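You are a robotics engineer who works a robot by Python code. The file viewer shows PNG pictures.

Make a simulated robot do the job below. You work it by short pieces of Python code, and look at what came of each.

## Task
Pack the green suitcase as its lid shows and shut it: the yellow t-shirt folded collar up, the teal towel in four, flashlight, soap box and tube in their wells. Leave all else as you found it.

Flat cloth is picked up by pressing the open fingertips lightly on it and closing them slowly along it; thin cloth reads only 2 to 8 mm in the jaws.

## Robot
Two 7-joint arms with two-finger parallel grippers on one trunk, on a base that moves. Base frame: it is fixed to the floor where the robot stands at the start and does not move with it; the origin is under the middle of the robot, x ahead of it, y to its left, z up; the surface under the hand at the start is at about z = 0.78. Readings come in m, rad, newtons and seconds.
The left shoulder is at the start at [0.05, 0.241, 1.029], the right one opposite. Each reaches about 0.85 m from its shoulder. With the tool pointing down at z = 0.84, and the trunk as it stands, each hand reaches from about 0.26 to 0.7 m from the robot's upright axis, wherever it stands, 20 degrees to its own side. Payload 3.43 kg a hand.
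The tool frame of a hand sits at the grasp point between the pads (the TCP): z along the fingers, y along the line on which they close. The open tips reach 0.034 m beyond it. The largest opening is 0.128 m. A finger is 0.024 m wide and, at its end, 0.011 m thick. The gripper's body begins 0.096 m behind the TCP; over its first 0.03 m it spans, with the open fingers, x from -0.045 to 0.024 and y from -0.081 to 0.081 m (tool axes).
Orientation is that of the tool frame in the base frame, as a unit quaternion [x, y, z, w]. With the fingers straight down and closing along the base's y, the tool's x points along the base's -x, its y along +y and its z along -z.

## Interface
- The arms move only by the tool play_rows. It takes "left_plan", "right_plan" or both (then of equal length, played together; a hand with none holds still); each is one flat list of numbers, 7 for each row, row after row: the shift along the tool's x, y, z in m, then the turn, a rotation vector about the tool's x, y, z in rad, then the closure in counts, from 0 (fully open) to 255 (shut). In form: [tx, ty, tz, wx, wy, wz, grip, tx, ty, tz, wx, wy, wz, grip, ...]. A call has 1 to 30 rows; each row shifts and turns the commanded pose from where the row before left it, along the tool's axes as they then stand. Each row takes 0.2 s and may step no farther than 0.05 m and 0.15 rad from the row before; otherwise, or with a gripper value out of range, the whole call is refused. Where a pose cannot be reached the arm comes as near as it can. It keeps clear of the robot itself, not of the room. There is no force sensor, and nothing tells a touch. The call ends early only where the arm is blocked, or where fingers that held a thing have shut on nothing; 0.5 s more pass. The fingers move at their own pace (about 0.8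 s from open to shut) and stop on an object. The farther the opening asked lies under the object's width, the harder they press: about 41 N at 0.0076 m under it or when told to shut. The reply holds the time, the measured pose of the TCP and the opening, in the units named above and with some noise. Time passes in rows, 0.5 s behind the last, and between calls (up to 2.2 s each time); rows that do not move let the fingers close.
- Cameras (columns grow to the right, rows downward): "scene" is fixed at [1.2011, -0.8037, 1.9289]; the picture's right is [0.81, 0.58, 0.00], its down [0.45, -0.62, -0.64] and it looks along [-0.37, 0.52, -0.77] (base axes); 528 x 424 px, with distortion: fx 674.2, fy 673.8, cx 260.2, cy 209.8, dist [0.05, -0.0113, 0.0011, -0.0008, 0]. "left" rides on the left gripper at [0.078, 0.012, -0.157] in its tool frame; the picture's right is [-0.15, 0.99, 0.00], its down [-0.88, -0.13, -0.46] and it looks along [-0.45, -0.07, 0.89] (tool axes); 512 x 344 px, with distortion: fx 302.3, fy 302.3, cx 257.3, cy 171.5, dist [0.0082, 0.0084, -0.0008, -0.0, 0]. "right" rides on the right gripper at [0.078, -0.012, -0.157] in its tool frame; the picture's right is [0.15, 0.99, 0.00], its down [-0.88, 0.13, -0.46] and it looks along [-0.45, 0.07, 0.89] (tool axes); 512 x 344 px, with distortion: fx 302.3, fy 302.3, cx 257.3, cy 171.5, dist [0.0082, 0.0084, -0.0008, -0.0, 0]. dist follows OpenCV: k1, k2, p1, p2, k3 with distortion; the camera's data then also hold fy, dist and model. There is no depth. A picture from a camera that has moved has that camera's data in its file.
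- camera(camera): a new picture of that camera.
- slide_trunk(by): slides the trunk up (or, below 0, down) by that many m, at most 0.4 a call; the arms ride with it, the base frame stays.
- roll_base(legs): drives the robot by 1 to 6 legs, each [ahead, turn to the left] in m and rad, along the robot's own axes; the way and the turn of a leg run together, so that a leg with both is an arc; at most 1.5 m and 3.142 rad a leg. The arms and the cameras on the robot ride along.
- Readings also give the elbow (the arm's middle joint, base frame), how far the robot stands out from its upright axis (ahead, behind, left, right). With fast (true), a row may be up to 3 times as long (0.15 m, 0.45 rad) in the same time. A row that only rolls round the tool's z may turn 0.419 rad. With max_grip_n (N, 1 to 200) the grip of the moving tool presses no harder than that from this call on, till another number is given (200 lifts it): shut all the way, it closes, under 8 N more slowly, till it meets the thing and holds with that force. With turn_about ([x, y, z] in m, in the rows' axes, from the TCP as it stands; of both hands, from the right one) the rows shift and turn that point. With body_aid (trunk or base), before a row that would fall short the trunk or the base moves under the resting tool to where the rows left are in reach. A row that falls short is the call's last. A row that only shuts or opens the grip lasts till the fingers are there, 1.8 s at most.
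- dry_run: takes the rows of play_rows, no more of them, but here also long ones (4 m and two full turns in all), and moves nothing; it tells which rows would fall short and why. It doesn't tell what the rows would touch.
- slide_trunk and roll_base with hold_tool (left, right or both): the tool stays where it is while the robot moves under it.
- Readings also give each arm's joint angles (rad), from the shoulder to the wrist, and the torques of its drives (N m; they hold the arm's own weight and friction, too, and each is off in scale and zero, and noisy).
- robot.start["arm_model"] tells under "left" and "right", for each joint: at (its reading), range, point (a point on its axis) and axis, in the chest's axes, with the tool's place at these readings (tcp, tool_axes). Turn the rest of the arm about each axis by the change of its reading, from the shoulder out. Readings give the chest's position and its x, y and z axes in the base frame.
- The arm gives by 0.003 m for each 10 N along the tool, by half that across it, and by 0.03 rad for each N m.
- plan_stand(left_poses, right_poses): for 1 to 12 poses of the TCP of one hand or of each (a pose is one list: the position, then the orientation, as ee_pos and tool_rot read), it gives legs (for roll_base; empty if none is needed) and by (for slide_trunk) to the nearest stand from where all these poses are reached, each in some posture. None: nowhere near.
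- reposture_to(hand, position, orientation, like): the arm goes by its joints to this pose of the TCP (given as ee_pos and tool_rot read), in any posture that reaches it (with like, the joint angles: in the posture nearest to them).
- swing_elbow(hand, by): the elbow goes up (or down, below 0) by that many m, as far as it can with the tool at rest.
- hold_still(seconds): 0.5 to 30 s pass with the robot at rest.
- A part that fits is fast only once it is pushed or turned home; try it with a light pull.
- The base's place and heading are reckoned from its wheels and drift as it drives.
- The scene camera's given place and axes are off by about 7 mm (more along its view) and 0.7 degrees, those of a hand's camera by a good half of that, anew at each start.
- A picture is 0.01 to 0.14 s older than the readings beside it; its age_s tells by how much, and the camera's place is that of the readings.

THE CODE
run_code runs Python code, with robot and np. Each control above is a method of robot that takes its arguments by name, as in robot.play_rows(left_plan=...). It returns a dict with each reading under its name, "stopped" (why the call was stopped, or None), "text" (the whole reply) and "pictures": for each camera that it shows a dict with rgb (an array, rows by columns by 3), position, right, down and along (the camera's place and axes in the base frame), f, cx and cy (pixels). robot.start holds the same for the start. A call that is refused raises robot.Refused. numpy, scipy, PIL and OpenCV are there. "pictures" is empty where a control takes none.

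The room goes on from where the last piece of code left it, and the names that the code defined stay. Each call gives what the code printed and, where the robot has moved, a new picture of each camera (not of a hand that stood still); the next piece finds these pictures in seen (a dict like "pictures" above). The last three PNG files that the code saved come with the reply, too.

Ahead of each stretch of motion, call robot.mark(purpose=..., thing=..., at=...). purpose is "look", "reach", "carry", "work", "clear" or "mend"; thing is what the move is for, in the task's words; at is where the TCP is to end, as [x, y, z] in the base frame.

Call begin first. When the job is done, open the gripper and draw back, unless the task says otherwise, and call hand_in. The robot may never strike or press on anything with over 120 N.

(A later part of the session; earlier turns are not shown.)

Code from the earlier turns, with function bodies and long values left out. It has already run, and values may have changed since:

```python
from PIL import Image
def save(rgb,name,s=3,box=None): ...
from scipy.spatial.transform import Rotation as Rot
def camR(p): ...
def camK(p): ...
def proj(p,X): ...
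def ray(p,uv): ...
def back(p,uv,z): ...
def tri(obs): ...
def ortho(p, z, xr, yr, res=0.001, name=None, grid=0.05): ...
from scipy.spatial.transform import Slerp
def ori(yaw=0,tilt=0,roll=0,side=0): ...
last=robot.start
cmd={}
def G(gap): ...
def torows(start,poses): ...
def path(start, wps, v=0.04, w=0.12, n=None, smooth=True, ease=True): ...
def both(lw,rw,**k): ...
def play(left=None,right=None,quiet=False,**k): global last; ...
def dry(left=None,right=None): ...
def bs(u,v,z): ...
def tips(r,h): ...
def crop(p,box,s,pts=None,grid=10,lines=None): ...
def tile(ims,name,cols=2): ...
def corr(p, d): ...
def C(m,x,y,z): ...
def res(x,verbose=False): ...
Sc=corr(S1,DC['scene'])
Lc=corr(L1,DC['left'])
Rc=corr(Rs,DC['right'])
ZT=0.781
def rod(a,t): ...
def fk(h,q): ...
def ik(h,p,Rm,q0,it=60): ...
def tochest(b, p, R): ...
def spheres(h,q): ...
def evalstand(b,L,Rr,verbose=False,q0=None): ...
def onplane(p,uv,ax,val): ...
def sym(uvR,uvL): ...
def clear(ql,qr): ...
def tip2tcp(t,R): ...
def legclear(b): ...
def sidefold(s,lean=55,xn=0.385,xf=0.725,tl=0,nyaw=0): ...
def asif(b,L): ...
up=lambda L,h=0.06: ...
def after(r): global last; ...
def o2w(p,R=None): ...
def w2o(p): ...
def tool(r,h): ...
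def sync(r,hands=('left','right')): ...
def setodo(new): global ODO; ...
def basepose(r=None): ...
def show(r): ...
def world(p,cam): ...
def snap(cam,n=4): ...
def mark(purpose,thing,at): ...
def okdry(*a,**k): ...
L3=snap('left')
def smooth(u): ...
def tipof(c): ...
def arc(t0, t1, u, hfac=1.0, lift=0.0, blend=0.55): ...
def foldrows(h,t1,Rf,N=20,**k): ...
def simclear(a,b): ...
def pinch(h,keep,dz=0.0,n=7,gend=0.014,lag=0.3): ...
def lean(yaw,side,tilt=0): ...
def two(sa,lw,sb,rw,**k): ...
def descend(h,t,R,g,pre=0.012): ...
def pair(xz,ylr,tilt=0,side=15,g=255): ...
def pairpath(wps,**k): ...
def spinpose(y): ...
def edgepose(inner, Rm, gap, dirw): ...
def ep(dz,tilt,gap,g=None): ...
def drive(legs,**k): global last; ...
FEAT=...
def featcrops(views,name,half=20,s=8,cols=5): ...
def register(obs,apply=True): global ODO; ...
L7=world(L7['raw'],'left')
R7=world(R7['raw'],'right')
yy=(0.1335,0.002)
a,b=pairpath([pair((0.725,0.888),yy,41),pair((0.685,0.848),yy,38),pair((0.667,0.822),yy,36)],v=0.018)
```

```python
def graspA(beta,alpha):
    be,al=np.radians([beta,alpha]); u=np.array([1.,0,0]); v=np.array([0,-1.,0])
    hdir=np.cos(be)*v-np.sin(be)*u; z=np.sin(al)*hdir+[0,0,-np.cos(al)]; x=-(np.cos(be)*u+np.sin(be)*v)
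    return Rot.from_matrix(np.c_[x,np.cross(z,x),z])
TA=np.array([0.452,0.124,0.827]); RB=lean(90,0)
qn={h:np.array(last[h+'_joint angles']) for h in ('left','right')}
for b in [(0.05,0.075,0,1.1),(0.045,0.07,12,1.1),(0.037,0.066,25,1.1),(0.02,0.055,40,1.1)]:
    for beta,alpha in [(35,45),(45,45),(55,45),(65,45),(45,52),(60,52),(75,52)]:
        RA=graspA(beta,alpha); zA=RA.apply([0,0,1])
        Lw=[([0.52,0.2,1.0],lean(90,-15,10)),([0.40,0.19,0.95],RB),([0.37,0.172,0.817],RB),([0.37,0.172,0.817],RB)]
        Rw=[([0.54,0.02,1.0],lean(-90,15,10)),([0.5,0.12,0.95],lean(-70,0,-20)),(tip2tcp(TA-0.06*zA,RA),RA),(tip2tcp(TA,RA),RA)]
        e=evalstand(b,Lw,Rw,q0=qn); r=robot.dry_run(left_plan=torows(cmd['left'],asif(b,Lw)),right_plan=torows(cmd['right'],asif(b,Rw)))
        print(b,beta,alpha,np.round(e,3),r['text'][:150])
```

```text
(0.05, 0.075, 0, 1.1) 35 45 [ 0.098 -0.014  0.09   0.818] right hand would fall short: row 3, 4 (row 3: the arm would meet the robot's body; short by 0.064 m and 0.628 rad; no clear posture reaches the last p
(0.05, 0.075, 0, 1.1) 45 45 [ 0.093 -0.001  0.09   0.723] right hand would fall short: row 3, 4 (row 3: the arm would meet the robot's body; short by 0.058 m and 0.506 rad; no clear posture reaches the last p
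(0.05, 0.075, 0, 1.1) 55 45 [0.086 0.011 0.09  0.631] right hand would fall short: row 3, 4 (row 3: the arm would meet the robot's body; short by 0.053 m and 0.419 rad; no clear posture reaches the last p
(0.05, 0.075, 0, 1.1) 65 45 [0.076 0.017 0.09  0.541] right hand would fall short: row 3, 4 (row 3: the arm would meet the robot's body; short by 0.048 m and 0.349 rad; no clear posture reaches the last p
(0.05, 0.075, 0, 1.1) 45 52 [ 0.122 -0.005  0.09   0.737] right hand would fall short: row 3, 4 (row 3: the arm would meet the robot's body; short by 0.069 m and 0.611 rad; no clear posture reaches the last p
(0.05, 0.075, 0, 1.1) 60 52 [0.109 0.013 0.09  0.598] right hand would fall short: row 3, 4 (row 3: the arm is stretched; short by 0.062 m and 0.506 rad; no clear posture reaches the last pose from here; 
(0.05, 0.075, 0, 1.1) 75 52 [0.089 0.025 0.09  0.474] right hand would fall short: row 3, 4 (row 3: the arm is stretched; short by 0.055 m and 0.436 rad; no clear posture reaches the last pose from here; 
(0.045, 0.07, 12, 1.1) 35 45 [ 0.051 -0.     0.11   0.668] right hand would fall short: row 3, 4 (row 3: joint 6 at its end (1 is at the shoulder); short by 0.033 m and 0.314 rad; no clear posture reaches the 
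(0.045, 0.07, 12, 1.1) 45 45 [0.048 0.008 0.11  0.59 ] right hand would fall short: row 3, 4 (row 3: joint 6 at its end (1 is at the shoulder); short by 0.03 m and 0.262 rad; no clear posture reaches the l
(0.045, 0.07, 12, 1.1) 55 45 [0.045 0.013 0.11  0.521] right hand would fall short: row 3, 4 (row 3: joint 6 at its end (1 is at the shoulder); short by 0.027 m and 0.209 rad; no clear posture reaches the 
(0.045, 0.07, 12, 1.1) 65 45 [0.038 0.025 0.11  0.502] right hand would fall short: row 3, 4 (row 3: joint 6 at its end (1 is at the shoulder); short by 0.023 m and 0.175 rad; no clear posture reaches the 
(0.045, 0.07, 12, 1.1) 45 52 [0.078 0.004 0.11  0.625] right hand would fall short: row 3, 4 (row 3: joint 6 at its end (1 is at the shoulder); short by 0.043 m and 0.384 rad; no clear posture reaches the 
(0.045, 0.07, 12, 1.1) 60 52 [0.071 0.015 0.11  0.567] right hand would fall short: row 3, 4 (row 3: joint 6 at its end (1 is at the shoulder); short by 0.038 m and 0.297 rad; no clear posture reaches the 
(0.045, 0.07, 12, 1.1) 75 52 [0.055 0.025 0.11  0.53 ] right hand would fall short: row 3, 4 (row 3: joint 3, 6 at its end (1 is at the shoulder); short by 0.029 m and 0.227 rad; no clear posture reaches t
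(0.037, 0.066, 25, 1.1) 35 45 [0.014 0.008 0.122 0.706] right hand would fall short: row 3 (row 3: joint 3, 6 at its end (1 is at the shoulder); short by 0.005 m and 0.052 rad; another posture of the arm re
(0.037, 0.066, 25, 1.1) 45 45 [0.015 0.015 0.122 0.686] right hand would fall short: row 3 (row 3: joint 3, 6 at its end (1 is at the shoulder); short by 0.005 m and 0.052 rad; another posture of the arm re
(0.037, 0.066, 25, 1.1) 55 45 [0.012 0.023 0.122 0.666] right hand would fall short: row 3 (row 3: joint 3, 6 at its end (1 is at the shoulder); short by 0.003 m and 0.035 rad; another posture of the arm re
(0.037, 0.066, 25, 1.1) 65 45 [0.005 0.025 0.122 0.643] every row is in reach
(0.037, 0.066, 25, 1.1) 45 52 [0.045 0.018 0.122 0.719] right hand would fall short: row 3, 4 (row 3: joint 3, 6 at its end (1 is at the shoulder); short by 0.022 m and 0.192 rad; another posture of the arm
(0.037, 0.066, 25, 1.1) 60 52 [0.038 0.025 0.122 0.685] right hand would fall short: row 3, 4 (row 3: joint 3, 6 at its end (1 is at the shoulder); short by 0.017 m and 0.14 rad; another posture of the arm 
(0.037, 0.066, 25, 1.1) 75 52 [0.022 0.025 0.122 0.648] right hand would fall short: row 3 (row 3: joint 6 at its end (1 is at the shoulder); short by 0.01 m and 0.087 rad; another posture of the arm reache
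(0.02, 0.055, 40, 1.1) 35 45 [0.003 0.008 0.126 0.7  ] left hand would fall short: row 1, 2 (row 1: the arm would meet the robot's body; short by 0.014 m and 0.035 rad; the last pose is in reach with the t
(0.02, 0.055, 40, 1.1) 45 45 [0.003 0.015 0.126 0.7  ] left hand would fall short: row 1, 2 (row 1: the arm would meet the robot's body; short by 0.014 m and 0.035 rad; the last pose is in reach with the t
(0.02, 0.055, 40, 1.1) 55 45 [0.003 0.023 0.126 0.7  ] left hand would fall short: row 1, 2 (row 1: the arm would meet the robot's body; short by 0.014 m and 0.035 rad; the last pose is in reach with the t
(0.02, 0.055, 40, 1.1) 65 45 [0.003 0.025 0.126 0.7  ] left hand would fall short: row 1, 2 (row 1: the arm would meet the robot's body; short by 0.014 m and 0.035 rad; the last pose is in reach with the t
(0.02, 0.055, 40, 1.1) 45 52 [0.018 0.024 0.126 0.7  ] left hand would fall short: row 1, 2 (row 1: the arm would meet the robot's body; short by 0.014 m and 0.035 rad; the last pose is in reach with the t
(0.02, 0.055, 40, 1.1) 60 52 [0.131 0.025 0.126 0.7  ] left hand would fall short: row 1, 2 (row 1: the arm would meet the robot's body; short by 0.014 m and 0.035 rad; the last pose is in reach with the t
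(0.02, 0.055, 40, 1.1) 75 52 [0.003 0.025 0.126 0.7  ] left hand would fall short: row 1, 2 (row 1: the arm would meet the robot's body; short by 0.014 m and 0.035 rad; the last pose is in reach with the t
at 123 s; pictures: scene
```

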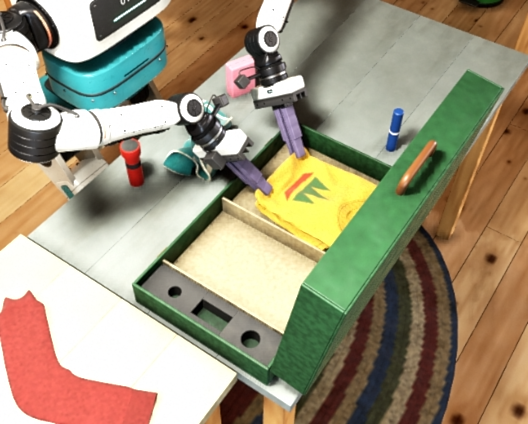

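```python
bT=(0.026,0.058,33,1.099); RA=graspA(40,45); zA=RA.apply([0,0,1])
pre_l=asif(bT,[([0.36,0.335,1.0],lean(80,-5),G(0.038))])[0]
RA0=graspA(42,25)
pre_r=asif(bT,[([0.50,0.15,0.98],RA0,G(0.042))])[0]
print(pre_l[0],pre_r[0])
def release(h,gap,upw,shift=0.4,back_=0.05,n=3):
    p,R,_=cmd[h]; y=R.apply([0,1,0]); y=y*np.sign(y@np.array(upw,float)); ax=R.apply([0,0,1]); s=shift*gap/2
    out=[(p+y*s*0.4,R,G(0.016)),(p+y*s,R,G(gap)),(p+y*s,R,G(gap))]
    out+=path(out[-1],[(p+y*s-ax*back_,R,G(gap))],n=n,ease=False); return out
a0=release('left',0.028,[1,0,1],back_=0.06); b0=release('right',0.028,[1,0,1],back_=0.06)
a1,b1=two(a0[-1],[([0.575,0.135,0.96],lean(85,-12,20),G(0.035)),pre_l],b0[-1],[([0.58,-0.05,0.96],lean(-88,8,15),G(0.035)),pre_r],w=0.14)
simclear(a0+a1,b0+b1)
if okdry(a0+a1,b0+b1):
    mark('clear','yellow t-shirt',a1[-1][0]); play(a0+a1,b0+b1)
    S8=snap('scene',2); crop(S8,(200,100,400,270),6,grid=0).save('b.png')
```

```text
[0.5423 0.1142 1.0001] [ 0.5534 -0.1176  0.9801]
model: ik err 0.000, arms 0.024, chest 0.164, min elbow 1.00
every row is in reach
left pos [0.5423 0.1131 1.    ] err [-0.  -1.  -0.1] rot err 0.004 gap 0.0385 q [2.08, 0.38, -1.798, 1.62, -1.028, 1.477, -1.15]
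right pos [ 0.5539 -0.117   0.9801] err [0.5 0.5 0. ] rot err 0.005 gap 0.0425 q [1.944, 0.438, -1.878, 1.293, -0.979, 1.902, -1.0]
t 126.3 stopped None base [ 0.11   0.074 -1.383  1.099]
at 126 s; pictures: scene, right, left, b.png
```

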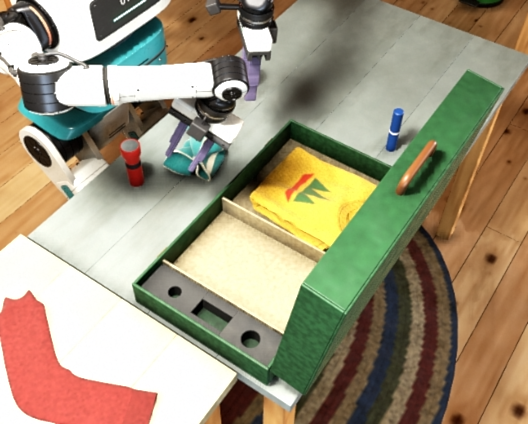

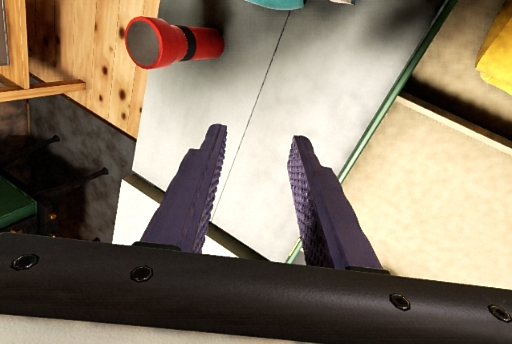

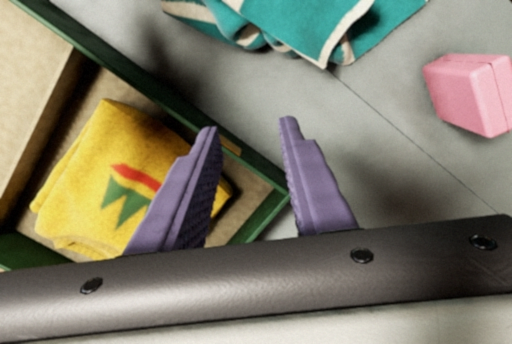

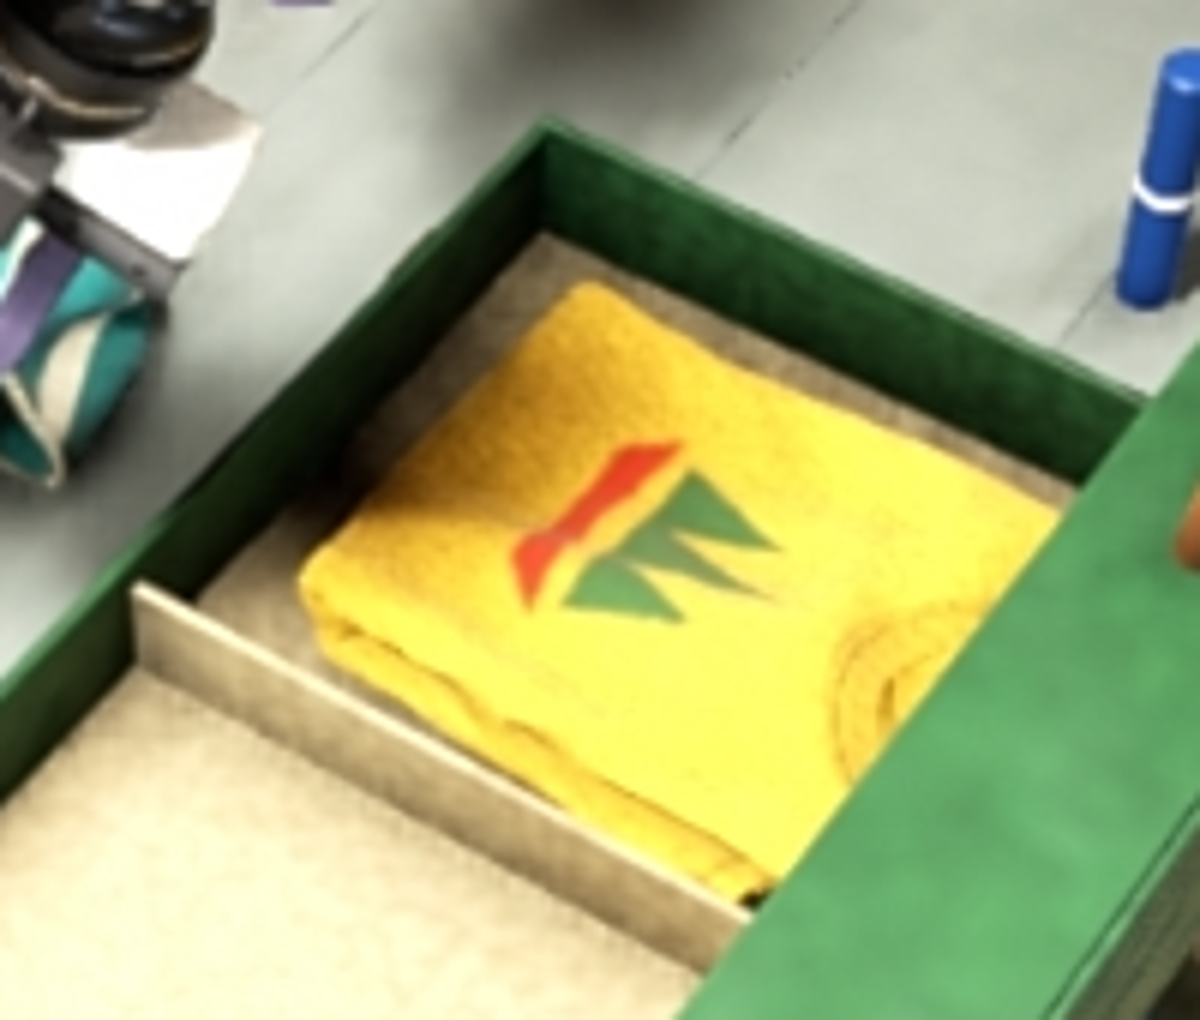

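```python
L8=snap('left',3); crop(L8,(0,60,260,290),5.5).save('a.png'); crop(S8,(235,135,385,260),8).save('b.png')
```

```text
at 126 s; pictures: a.png, b.png
```

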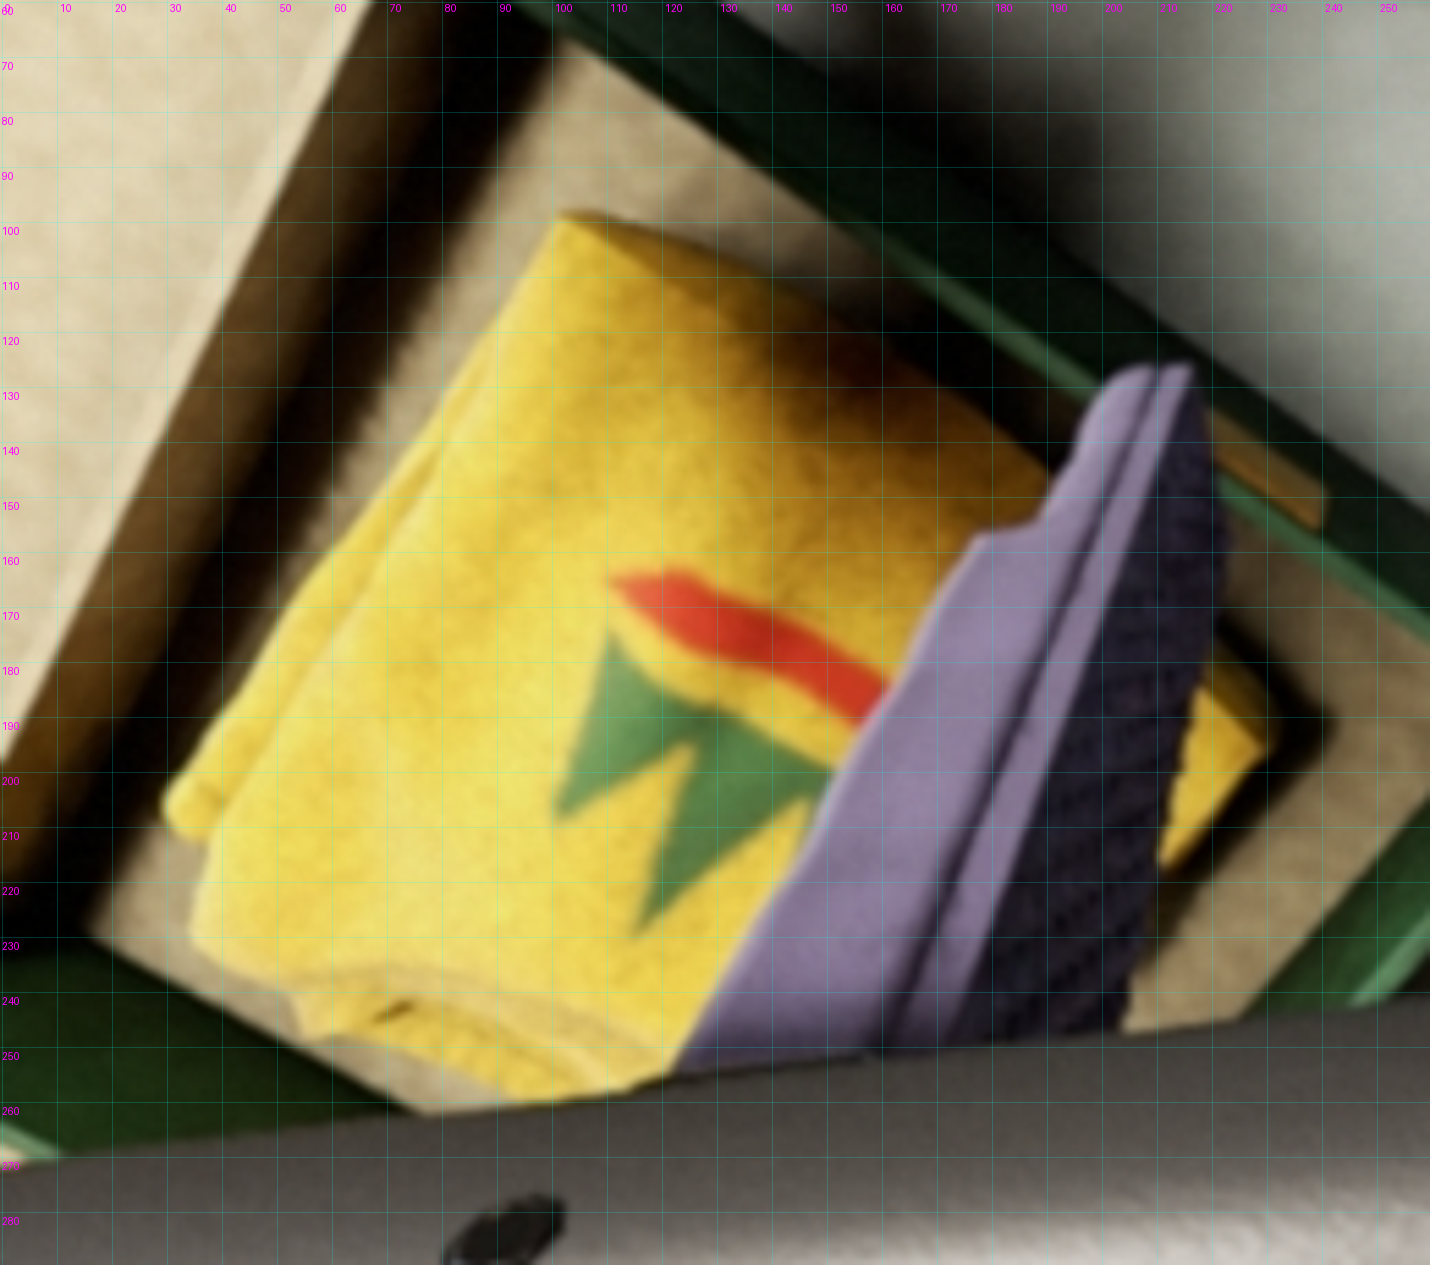

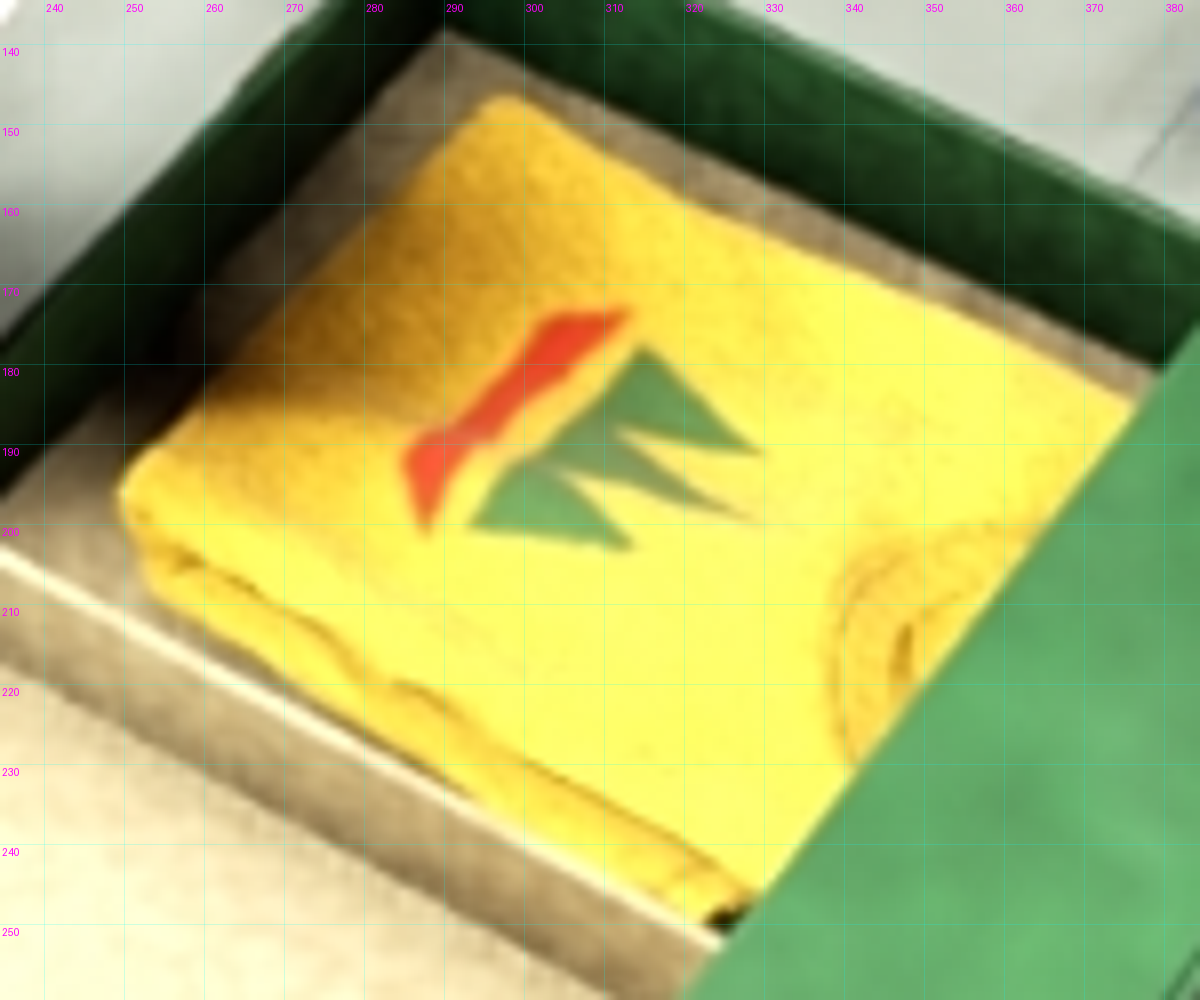

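```python
for nm,a_,b_ in [('near right',(101,99),(249.5,195.5)),('near left',(230,196),(297,146.5)),('red tip',(110,165),(287.7,201.5)),('tree r',(100,209),(314,203)),('tree mid',(115,230),(329,199.5)),('collar slit',(71,243),(347.5,216)),('hem r',(30,207),(322,250))]:
    print(nm,tri([(L8,a_),(S8,b_)]))
print(back(L8,[(34,230),(55,249),(30,207)],0.80))
```

```text
near right (array([ 0.6444, -0.028 ,  0.8188]), [[0.1, 0.3], [-0.1, 0.0]])
near left (array([0.6502, 0.1539, 0.8254]), [[-0.1, -0.5], [0.2, -0.1]])
red tip (array([0.7172, 0.0142, 0.8079]), [[0.1, 0.3], [-0.2, 0.1]])
tree r (array([0.7717, 0.0344, 0.8211]), [[0.0, 0.1], [-0.1, 0.0]])
tree mid (array([0.7916, 0.0644, 0.8176]), [[0.1, 0.2], [-0.1, 0.1]])
collar slit (array([0.8474, 0.0334, 0.8253]), [[1.5, 6.0], [-3.4, 2.0]])
hem r (array([ 0.8456, -0.0467,  0.7989]), [[-0.2, -0.7], [0.4, -0.2]])
[[ 0.8777 -0.0271  0.8   ]
 [ 0.8902  0.0095  0.8   ]
 [ 0.8454 -0.0457  0.8   ]]
at 126 s; pictures: none, as the robot has not moved
```

```python
mark('reach','teal towel',tip2tcp(TA,RA))
r=drive([[-0.03,0],[-0.1*np.radians(34.4),np.radians(34.4)]])
S9=snap('scene',2); L9=snap('left',2); R9=snap('right',2); st9=last
FEAT.update(towB=np.array([0.3416,0.1908,0.7876]),towA=np.array([0.4695,0.1439,0.8317]),fold1=np.array([0.3922,0.1388,0.8345]),fold2=np.array([0.3351,0.105,0.7968]),stripe=np.array([0.4807,0.0475,0.8573]))
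crop(R9,(60,0,460,260),3.5,np.array([FEAT[k] for k in ('towA','towB','fold1','fold2','stripe','ftop')])).save('a.png')
tile([crop(S9,(130,0,330,200),4,np.r_[tips(st9,'left'),tips(st9,'right')]),crop(L9,(0,0,512,260),1.7,np.array([FEAT[k] for k in ('FLtop','FLbot','towB')]),grid=20)],'b.png')
```

```text
left pos [0.3543 0.3387 1.0005] err [0. 0. 0.] rot err 0.000 gap 0.0385 q [2.079, 0.382, -1.798, 1.618, -1.028, 1.478, -1.15]
right pos [0.4954 0.1562 0.9797] err [0. 0. 0.] rot err 0.000 gap 0.0425 q [1.943, 0.435, -1.876, 1.292, -0.981, 1.904, -1.005]
t 129.1 stopped None base [ 0.022  0.059 33.453  1.099]
at 129 s; pictures: scene, right, left, a.png, b.png
```

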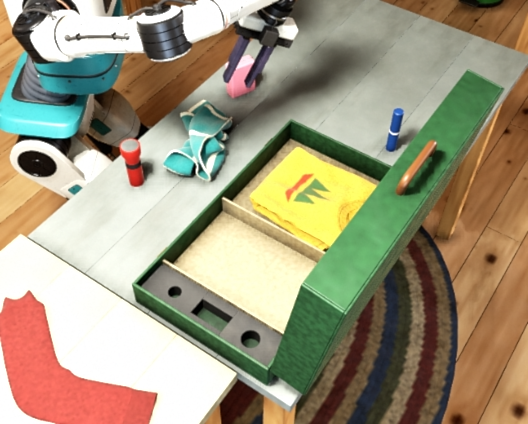

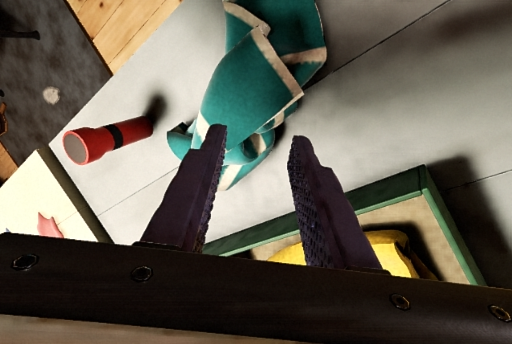

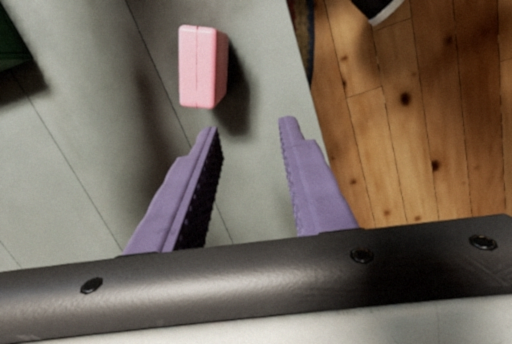

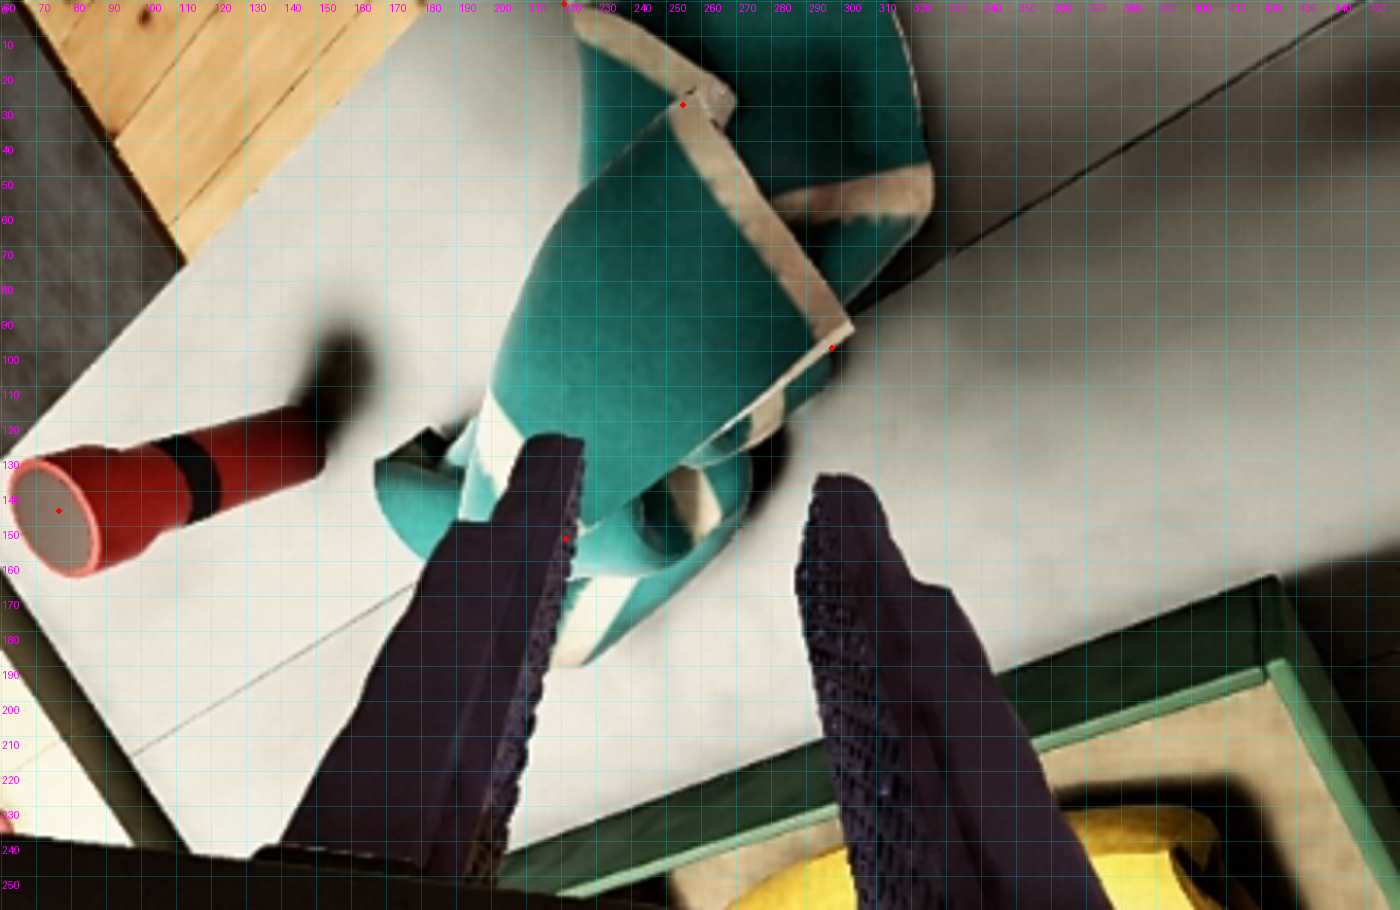

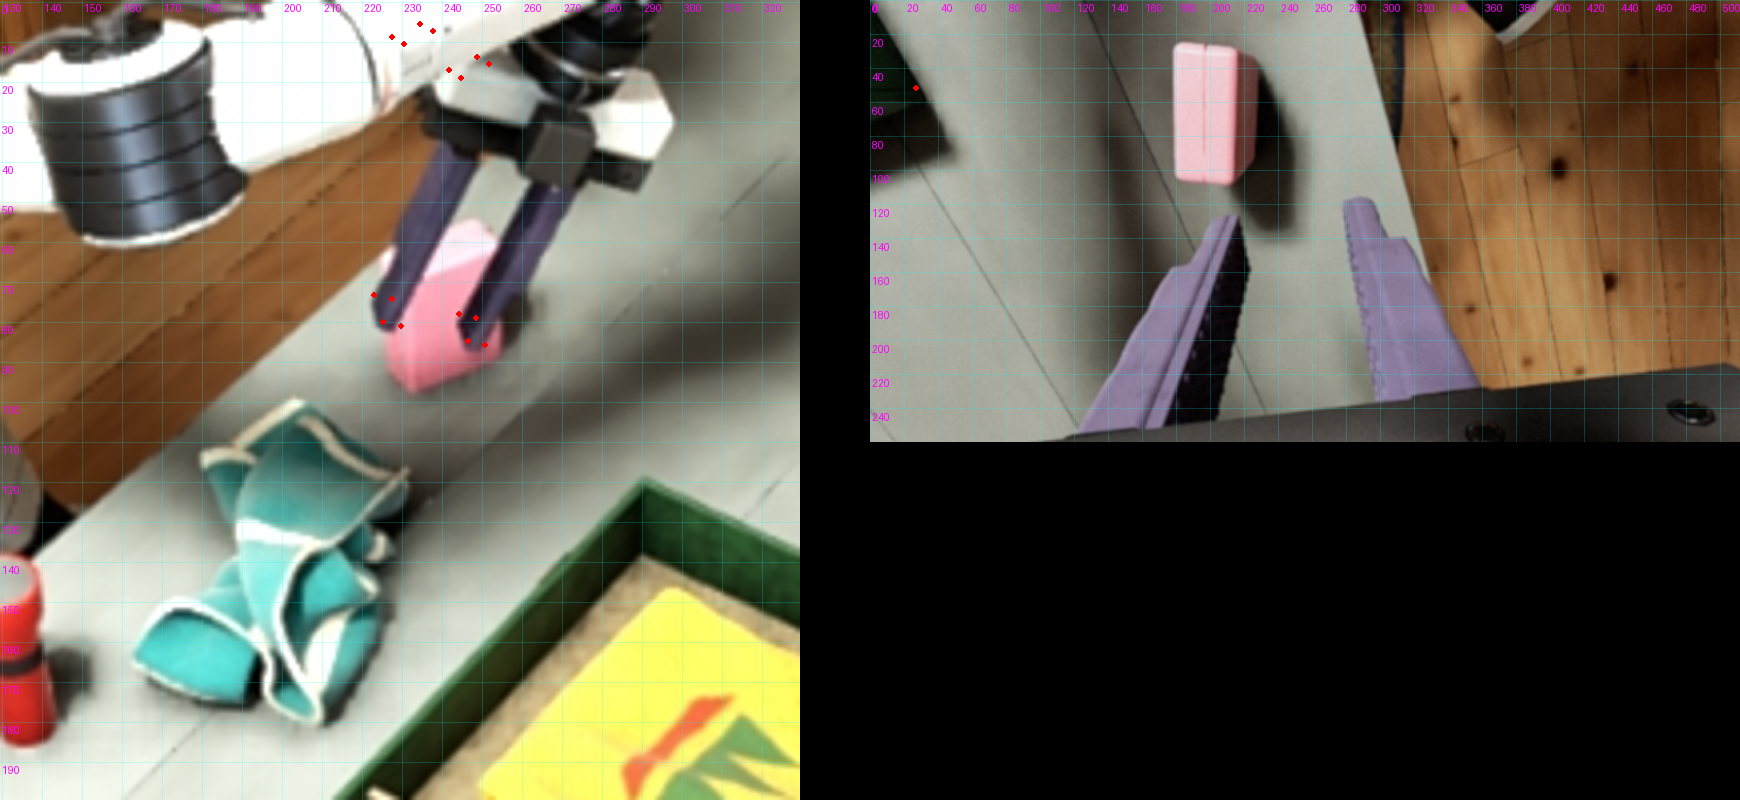

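```python
register([(R9,'ftop',(75.5,147.5)),(R9,'FLbot',(424,164)),(R9,'FLtop',(426,187.5)),(R9,'fold1',(259,26)),(R9,'towA',(303.5,93.5))])
R9=world(R9['raw'],'right'); L9=world(L9['raw'],'left')
print('A',tri([(R9,(303.5,93.5)),(S9,(231.5,117))]))
print('A',tri([(R9,(303.5,93.5)),(L7,(357,110.8)),(R7,(161,14.5))]))
print('soap top',back(L9,[(179,25),(215,28),(213,108),(179,104)],0.877))
print(tri([(R9,(283,112)),(Sc,(225,135))]))
```

```text
odo [ 0.0019 -0.0051 -0.0263] res [ 4.4 -1.1 -0.8  0.1  0.1  0.6 -0.8 -1.3 -1.1  0.6]
base [ 0.022  0.061 32.297  1.099]
A (array([0.469 , 0.1434, 0.8271]), [[-0.4, -0.2], [0.2, 0.0]])
A (array([0.4698, 0.1454, 0.8329]), [[0.0, 0.3], [0.2, 0.3], [-0.1, 0.3]])
soap top [[0.3958 0.2411 0.877 ]
 [0.3677 0.253  0.877 ]
 [0.3946 0.3149 0.877 ]
 [0.4233 0.3014 0.877 ]]
(array([0.4756, 0.1048, 0.8019]), [[0.8, 0.5], [-0.4, -0.1]])
at 129 s; pictures: none, as the robot has not moved
```

```python
TA=np.array([0.452,0.124,0.824]); nA=RA.apply([0,-1,0]); print(nA,zA); gA=G(0.042)
b=path('right',[(tip2tcp(TA-0.055*zA-0.008*nA,RA),RA,gA),(tip2tcp(TA-0.022*zA-0.007*nA,RA),RA,gA),(tip2tcp(TA,RA),RA,gA)],v=0.022)
simclear(None,b)
if okdry(None,b):
    play(None,b)
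    R9=snap('right',2); S9=snap('scene',2)
    tile([crop(R9,(140,20,380,240),3.5,grid=0),crop(S9,(160,70,270,180),7,grid=0)],'a.png')
```

```text
[-0.4545 -0.5417  0.7071] [-0.4545 -0.5417 -0.7071]
model: ik err 0.002, arms 0.037, chest 0.178, min elbow 0.71
every row is in reach
left pos [0.3597 0.334  1.0004] err [-0.1 -0.1 -0.1] rot err 0.000 gap 0.0385 q [2.079, 0.382, -1.798, 1.62, -1.03, 1.478, -1.15]
right pos [0.4671 0.1423 0.8478] err [-0.4 -0.1 -0.2] rot err 0.005 gap 0.0425 q [1.759, 0.147, -2.32, 1.038, -0.728, 1.834, -1.239]
t 131.2 stopped None base [ 0.022  0.061 32.297  1.099]
at 131 s; pictures: scene, right, a.png
```

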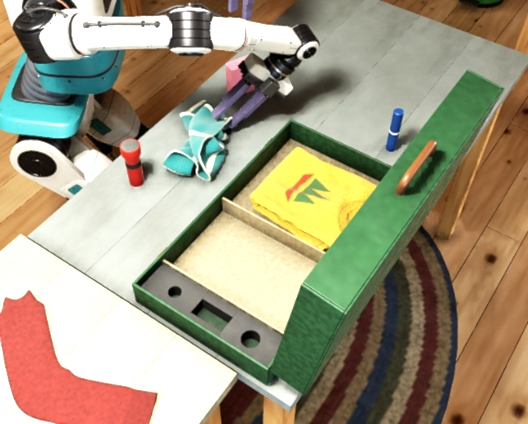

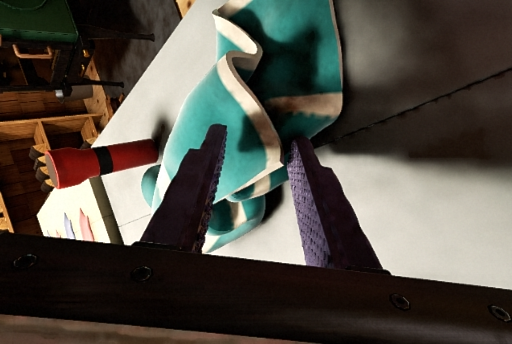

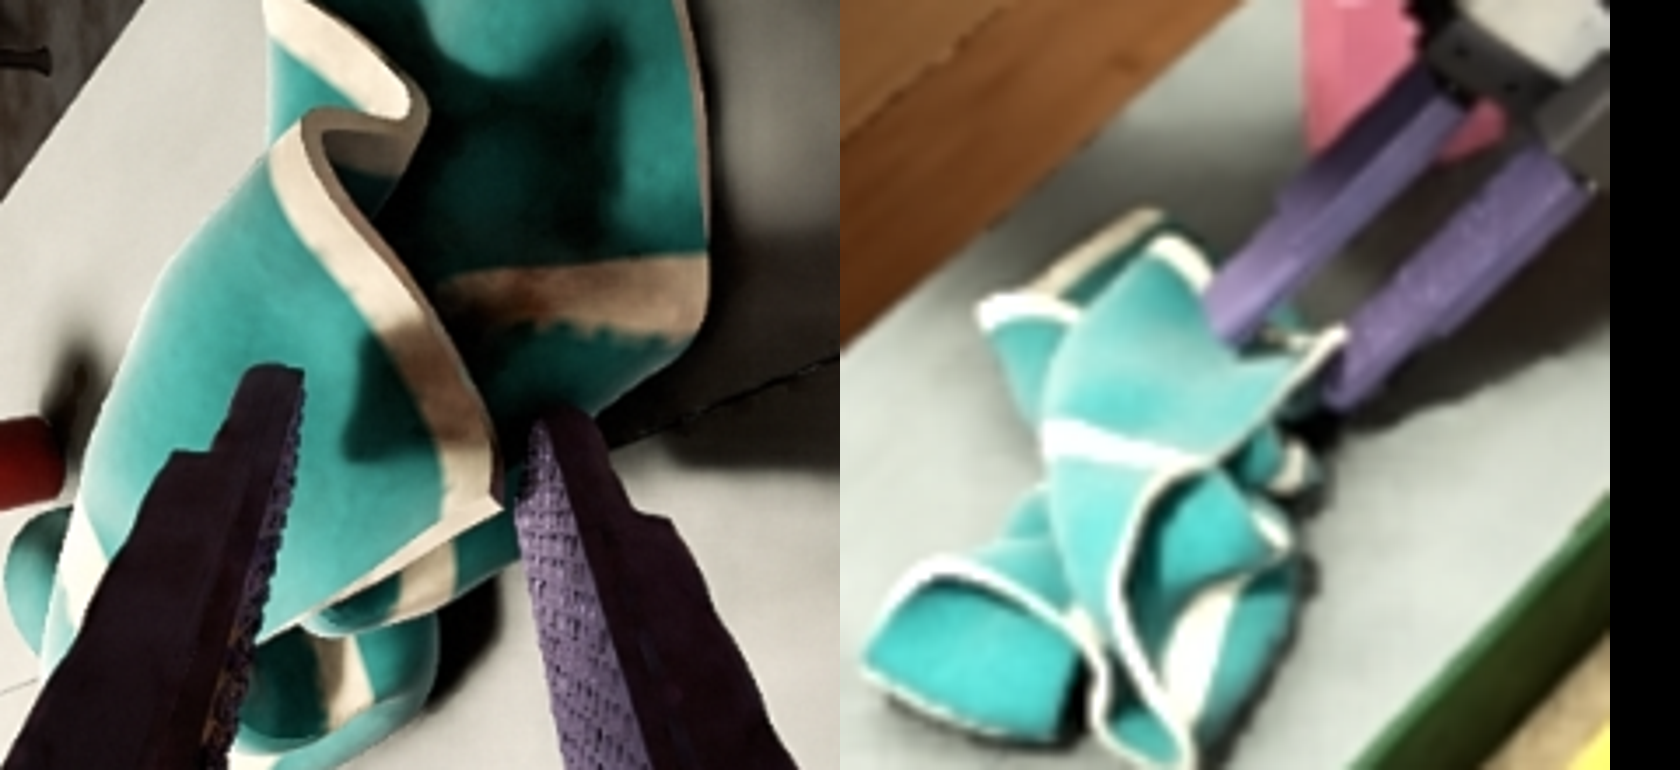

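```python
b=[(tip2tcp(TA+(0.004*nA+0.005*zA)*k/4,RA),RA,G(gp)) for k,gp in zip((1,2,3,4),(0.035,0.028,0.021,0.014))]
b+=[(b[-1][0],RA,255)]*2
r=play(None,b)
R9=snap('right',2); S9=snap('scene',2)
tile([crop(R9,(140,20,380,240),3.5,grid=0),crop(S9,(160,70,270,180),7,grid=0)],'a.png')
```

```text
left pos [0.3597 0.334  1.0004] err [-0.1 -0.1 -0.1] rot err 0.000 gap 0.0385 q [2.079, 0.382, -1.798, 1.62, -1.03, 1.478, -1.148]
right pos [0.4634 0.1381 0.8476] err [0.1 0.5 0.3] rot err 0.007 gap 0.005 q [1.772, 0.164, -2.318, 1.082, -0.73, 1.815, -1.223]
t 133.2 stopped None base [ 0.022  0.061 32.297  1.099]
at 133 s; pictures: scene, right, a.png
```

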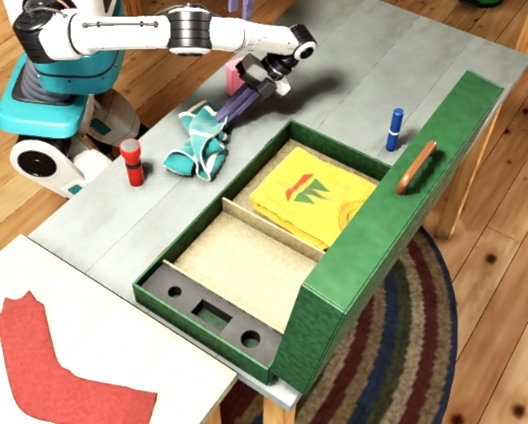

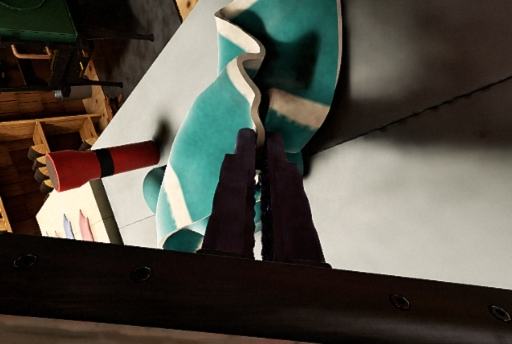

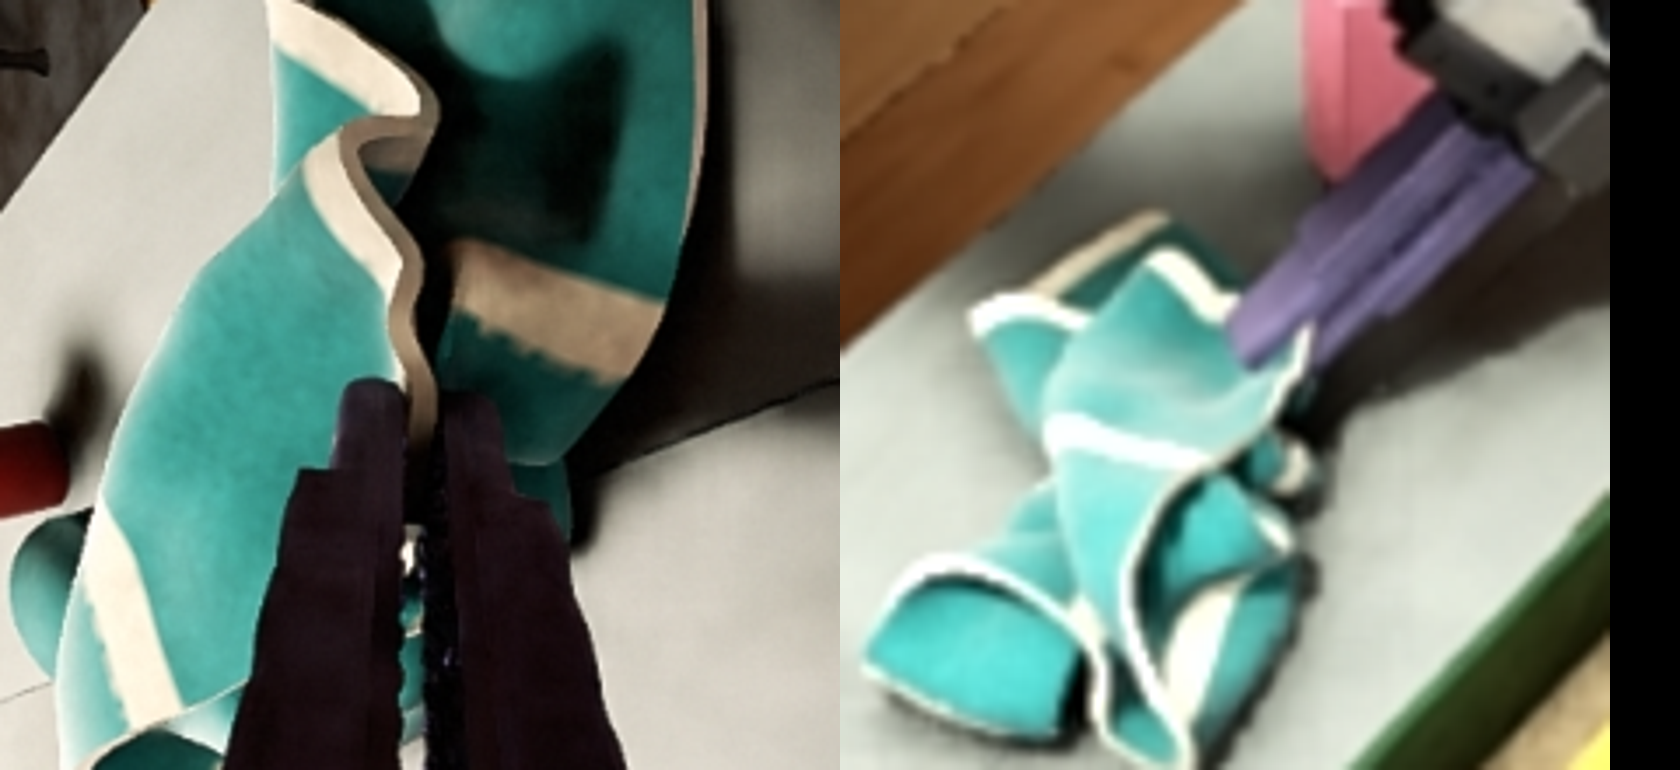

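```python
RH=lean(-90,35); Rmid=Slerp([0,1],Rot.concatenate([RA,RH]))
gB=G(0.038)
rw=[(tip2tcp([0.452,0.10,0.865],Rmid(0.3)),Rmid(0.3),255),(tip2tcp([0.455,0.05,0.895],Rmid(0.8)),Rmid(0.8),255)]
RB=lean(90,0)
lw=[([0.362,0.30,0.99],lean(84,-3),gB),([0.366,0.19,0.95],RB,gB)]
a,b=both(lw,rw,v=0.025,w=0.1)
simclear(a,b)
if okdry(a,b):
    mark('reach','teal towel',[0.37,0.172,0.818]); play(a,b)
    L9=snap('left',2); R9=snap('right',2); S9=snap('scene',2)
    ortho(L9,0.785,(0.28,0.56),(0.03,0.33),0.0004,'b.png')
    tile([crop(R9,(140,0,380,220),3.5,grid=0),crop(S9,(150,70,270,190),7,grid=0)],'a.png')
```

```text
model: ik err 0.000, arms 0.062, chest 0.138, min elbow 1.00
every row is in reach
left pos [0.3654 0.1902 0.9495] err [-0.6  0.2 -0.5] rot err 0.005 gap 0.0385 q [2.086, -0.012, -1.813, 1.623, -1.056, 1.328, -0.628]
right pos [0.4611 0.0364 0.9249] err [-0.2  0.  -0.6] rot err 0.004 gap 0.0047 q [2.239, 1.41, -2.154, 2.173, -1.134, 1.237, -0.499]
t 136.3 stopped None base [ 0.022  0.061 32.297  1.099]
at 137 s; pictures: scene, right, left, b.png, a.png
```

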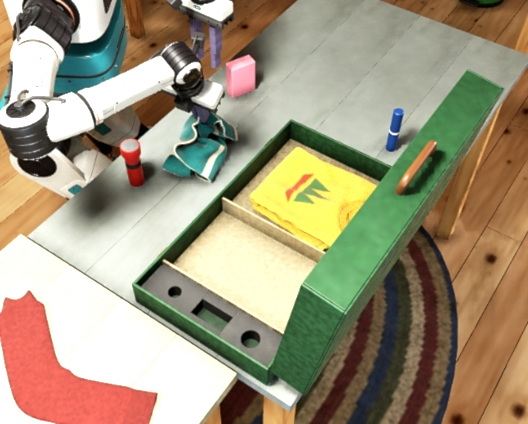

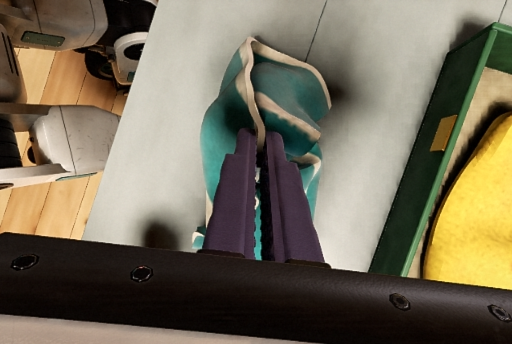

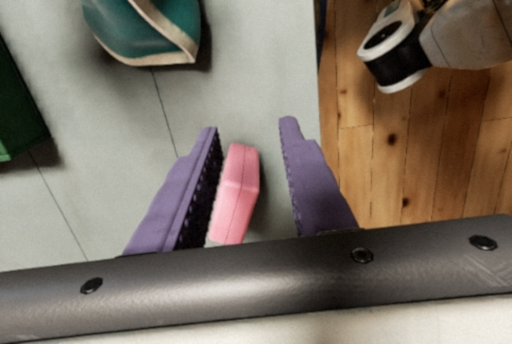

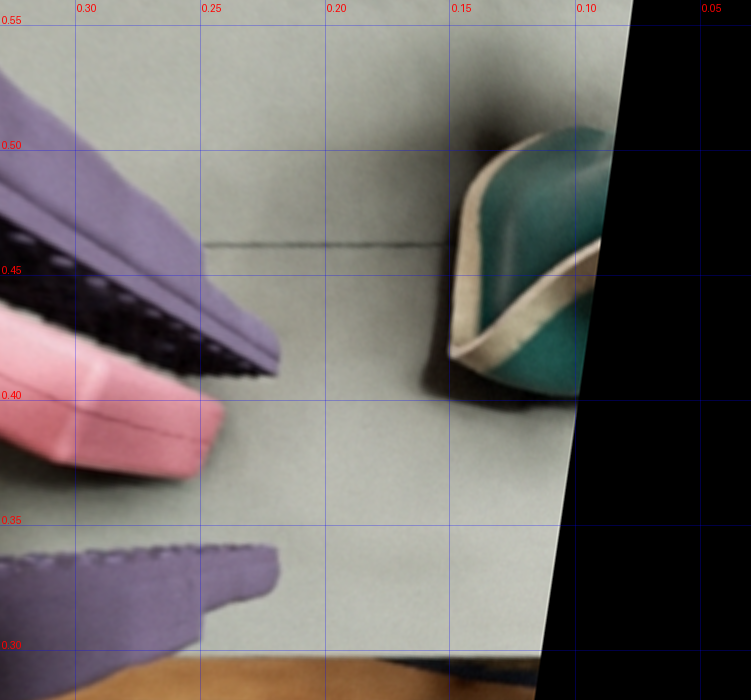

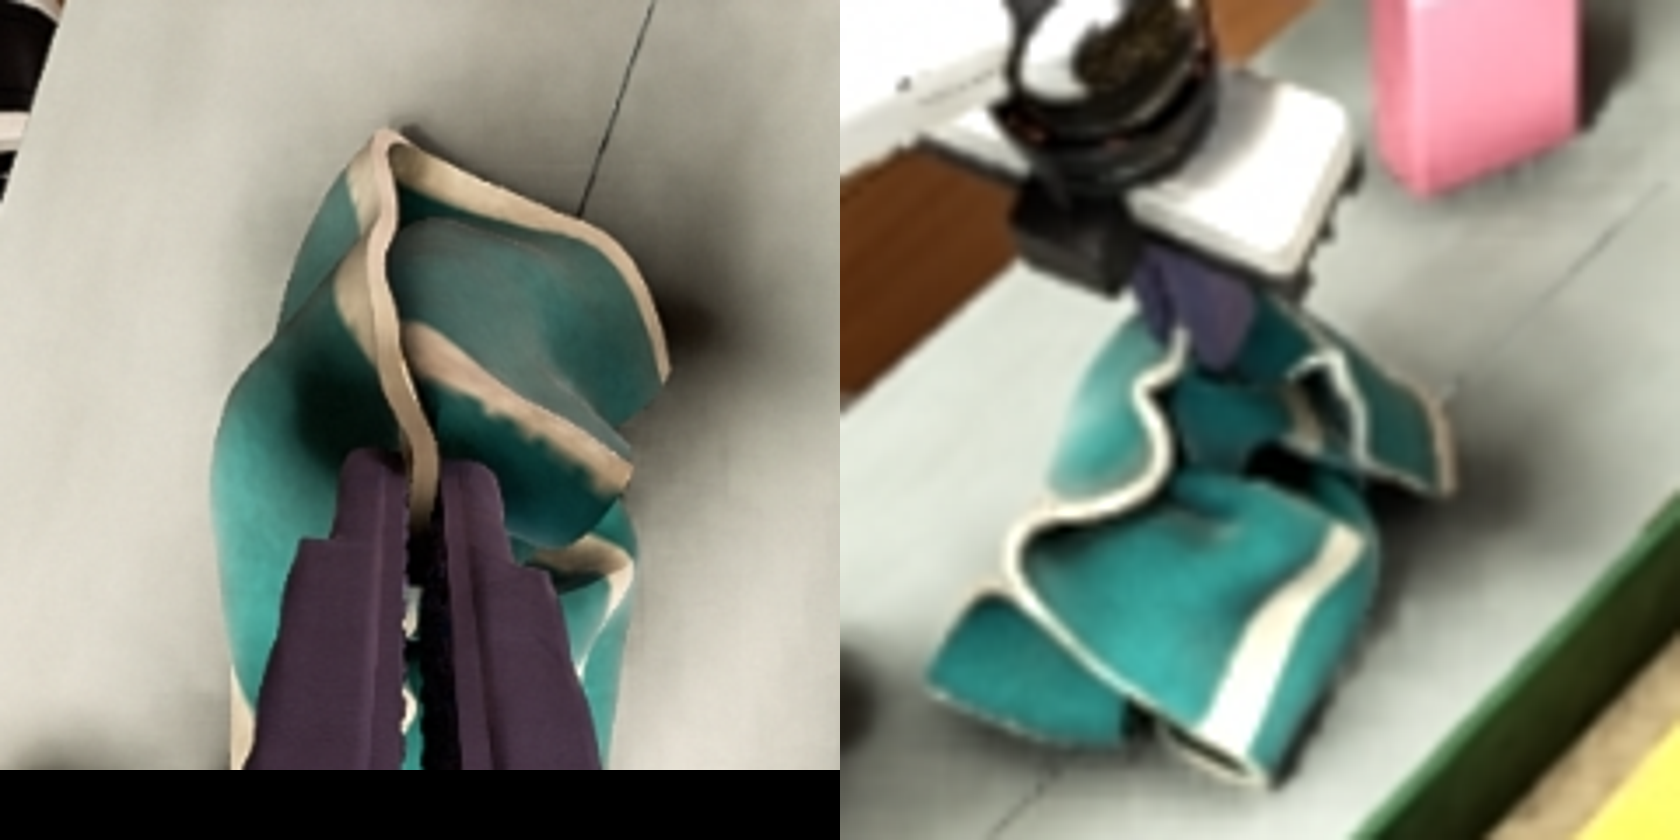

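```python
tile([crop(R9,(230,25,350,170),6),crop(S9,(195,100,250,155),14),crop(L9,(70,0,220,80),5)],'a.png',2)
```

```text
at 137 s; pictures: a.png
```

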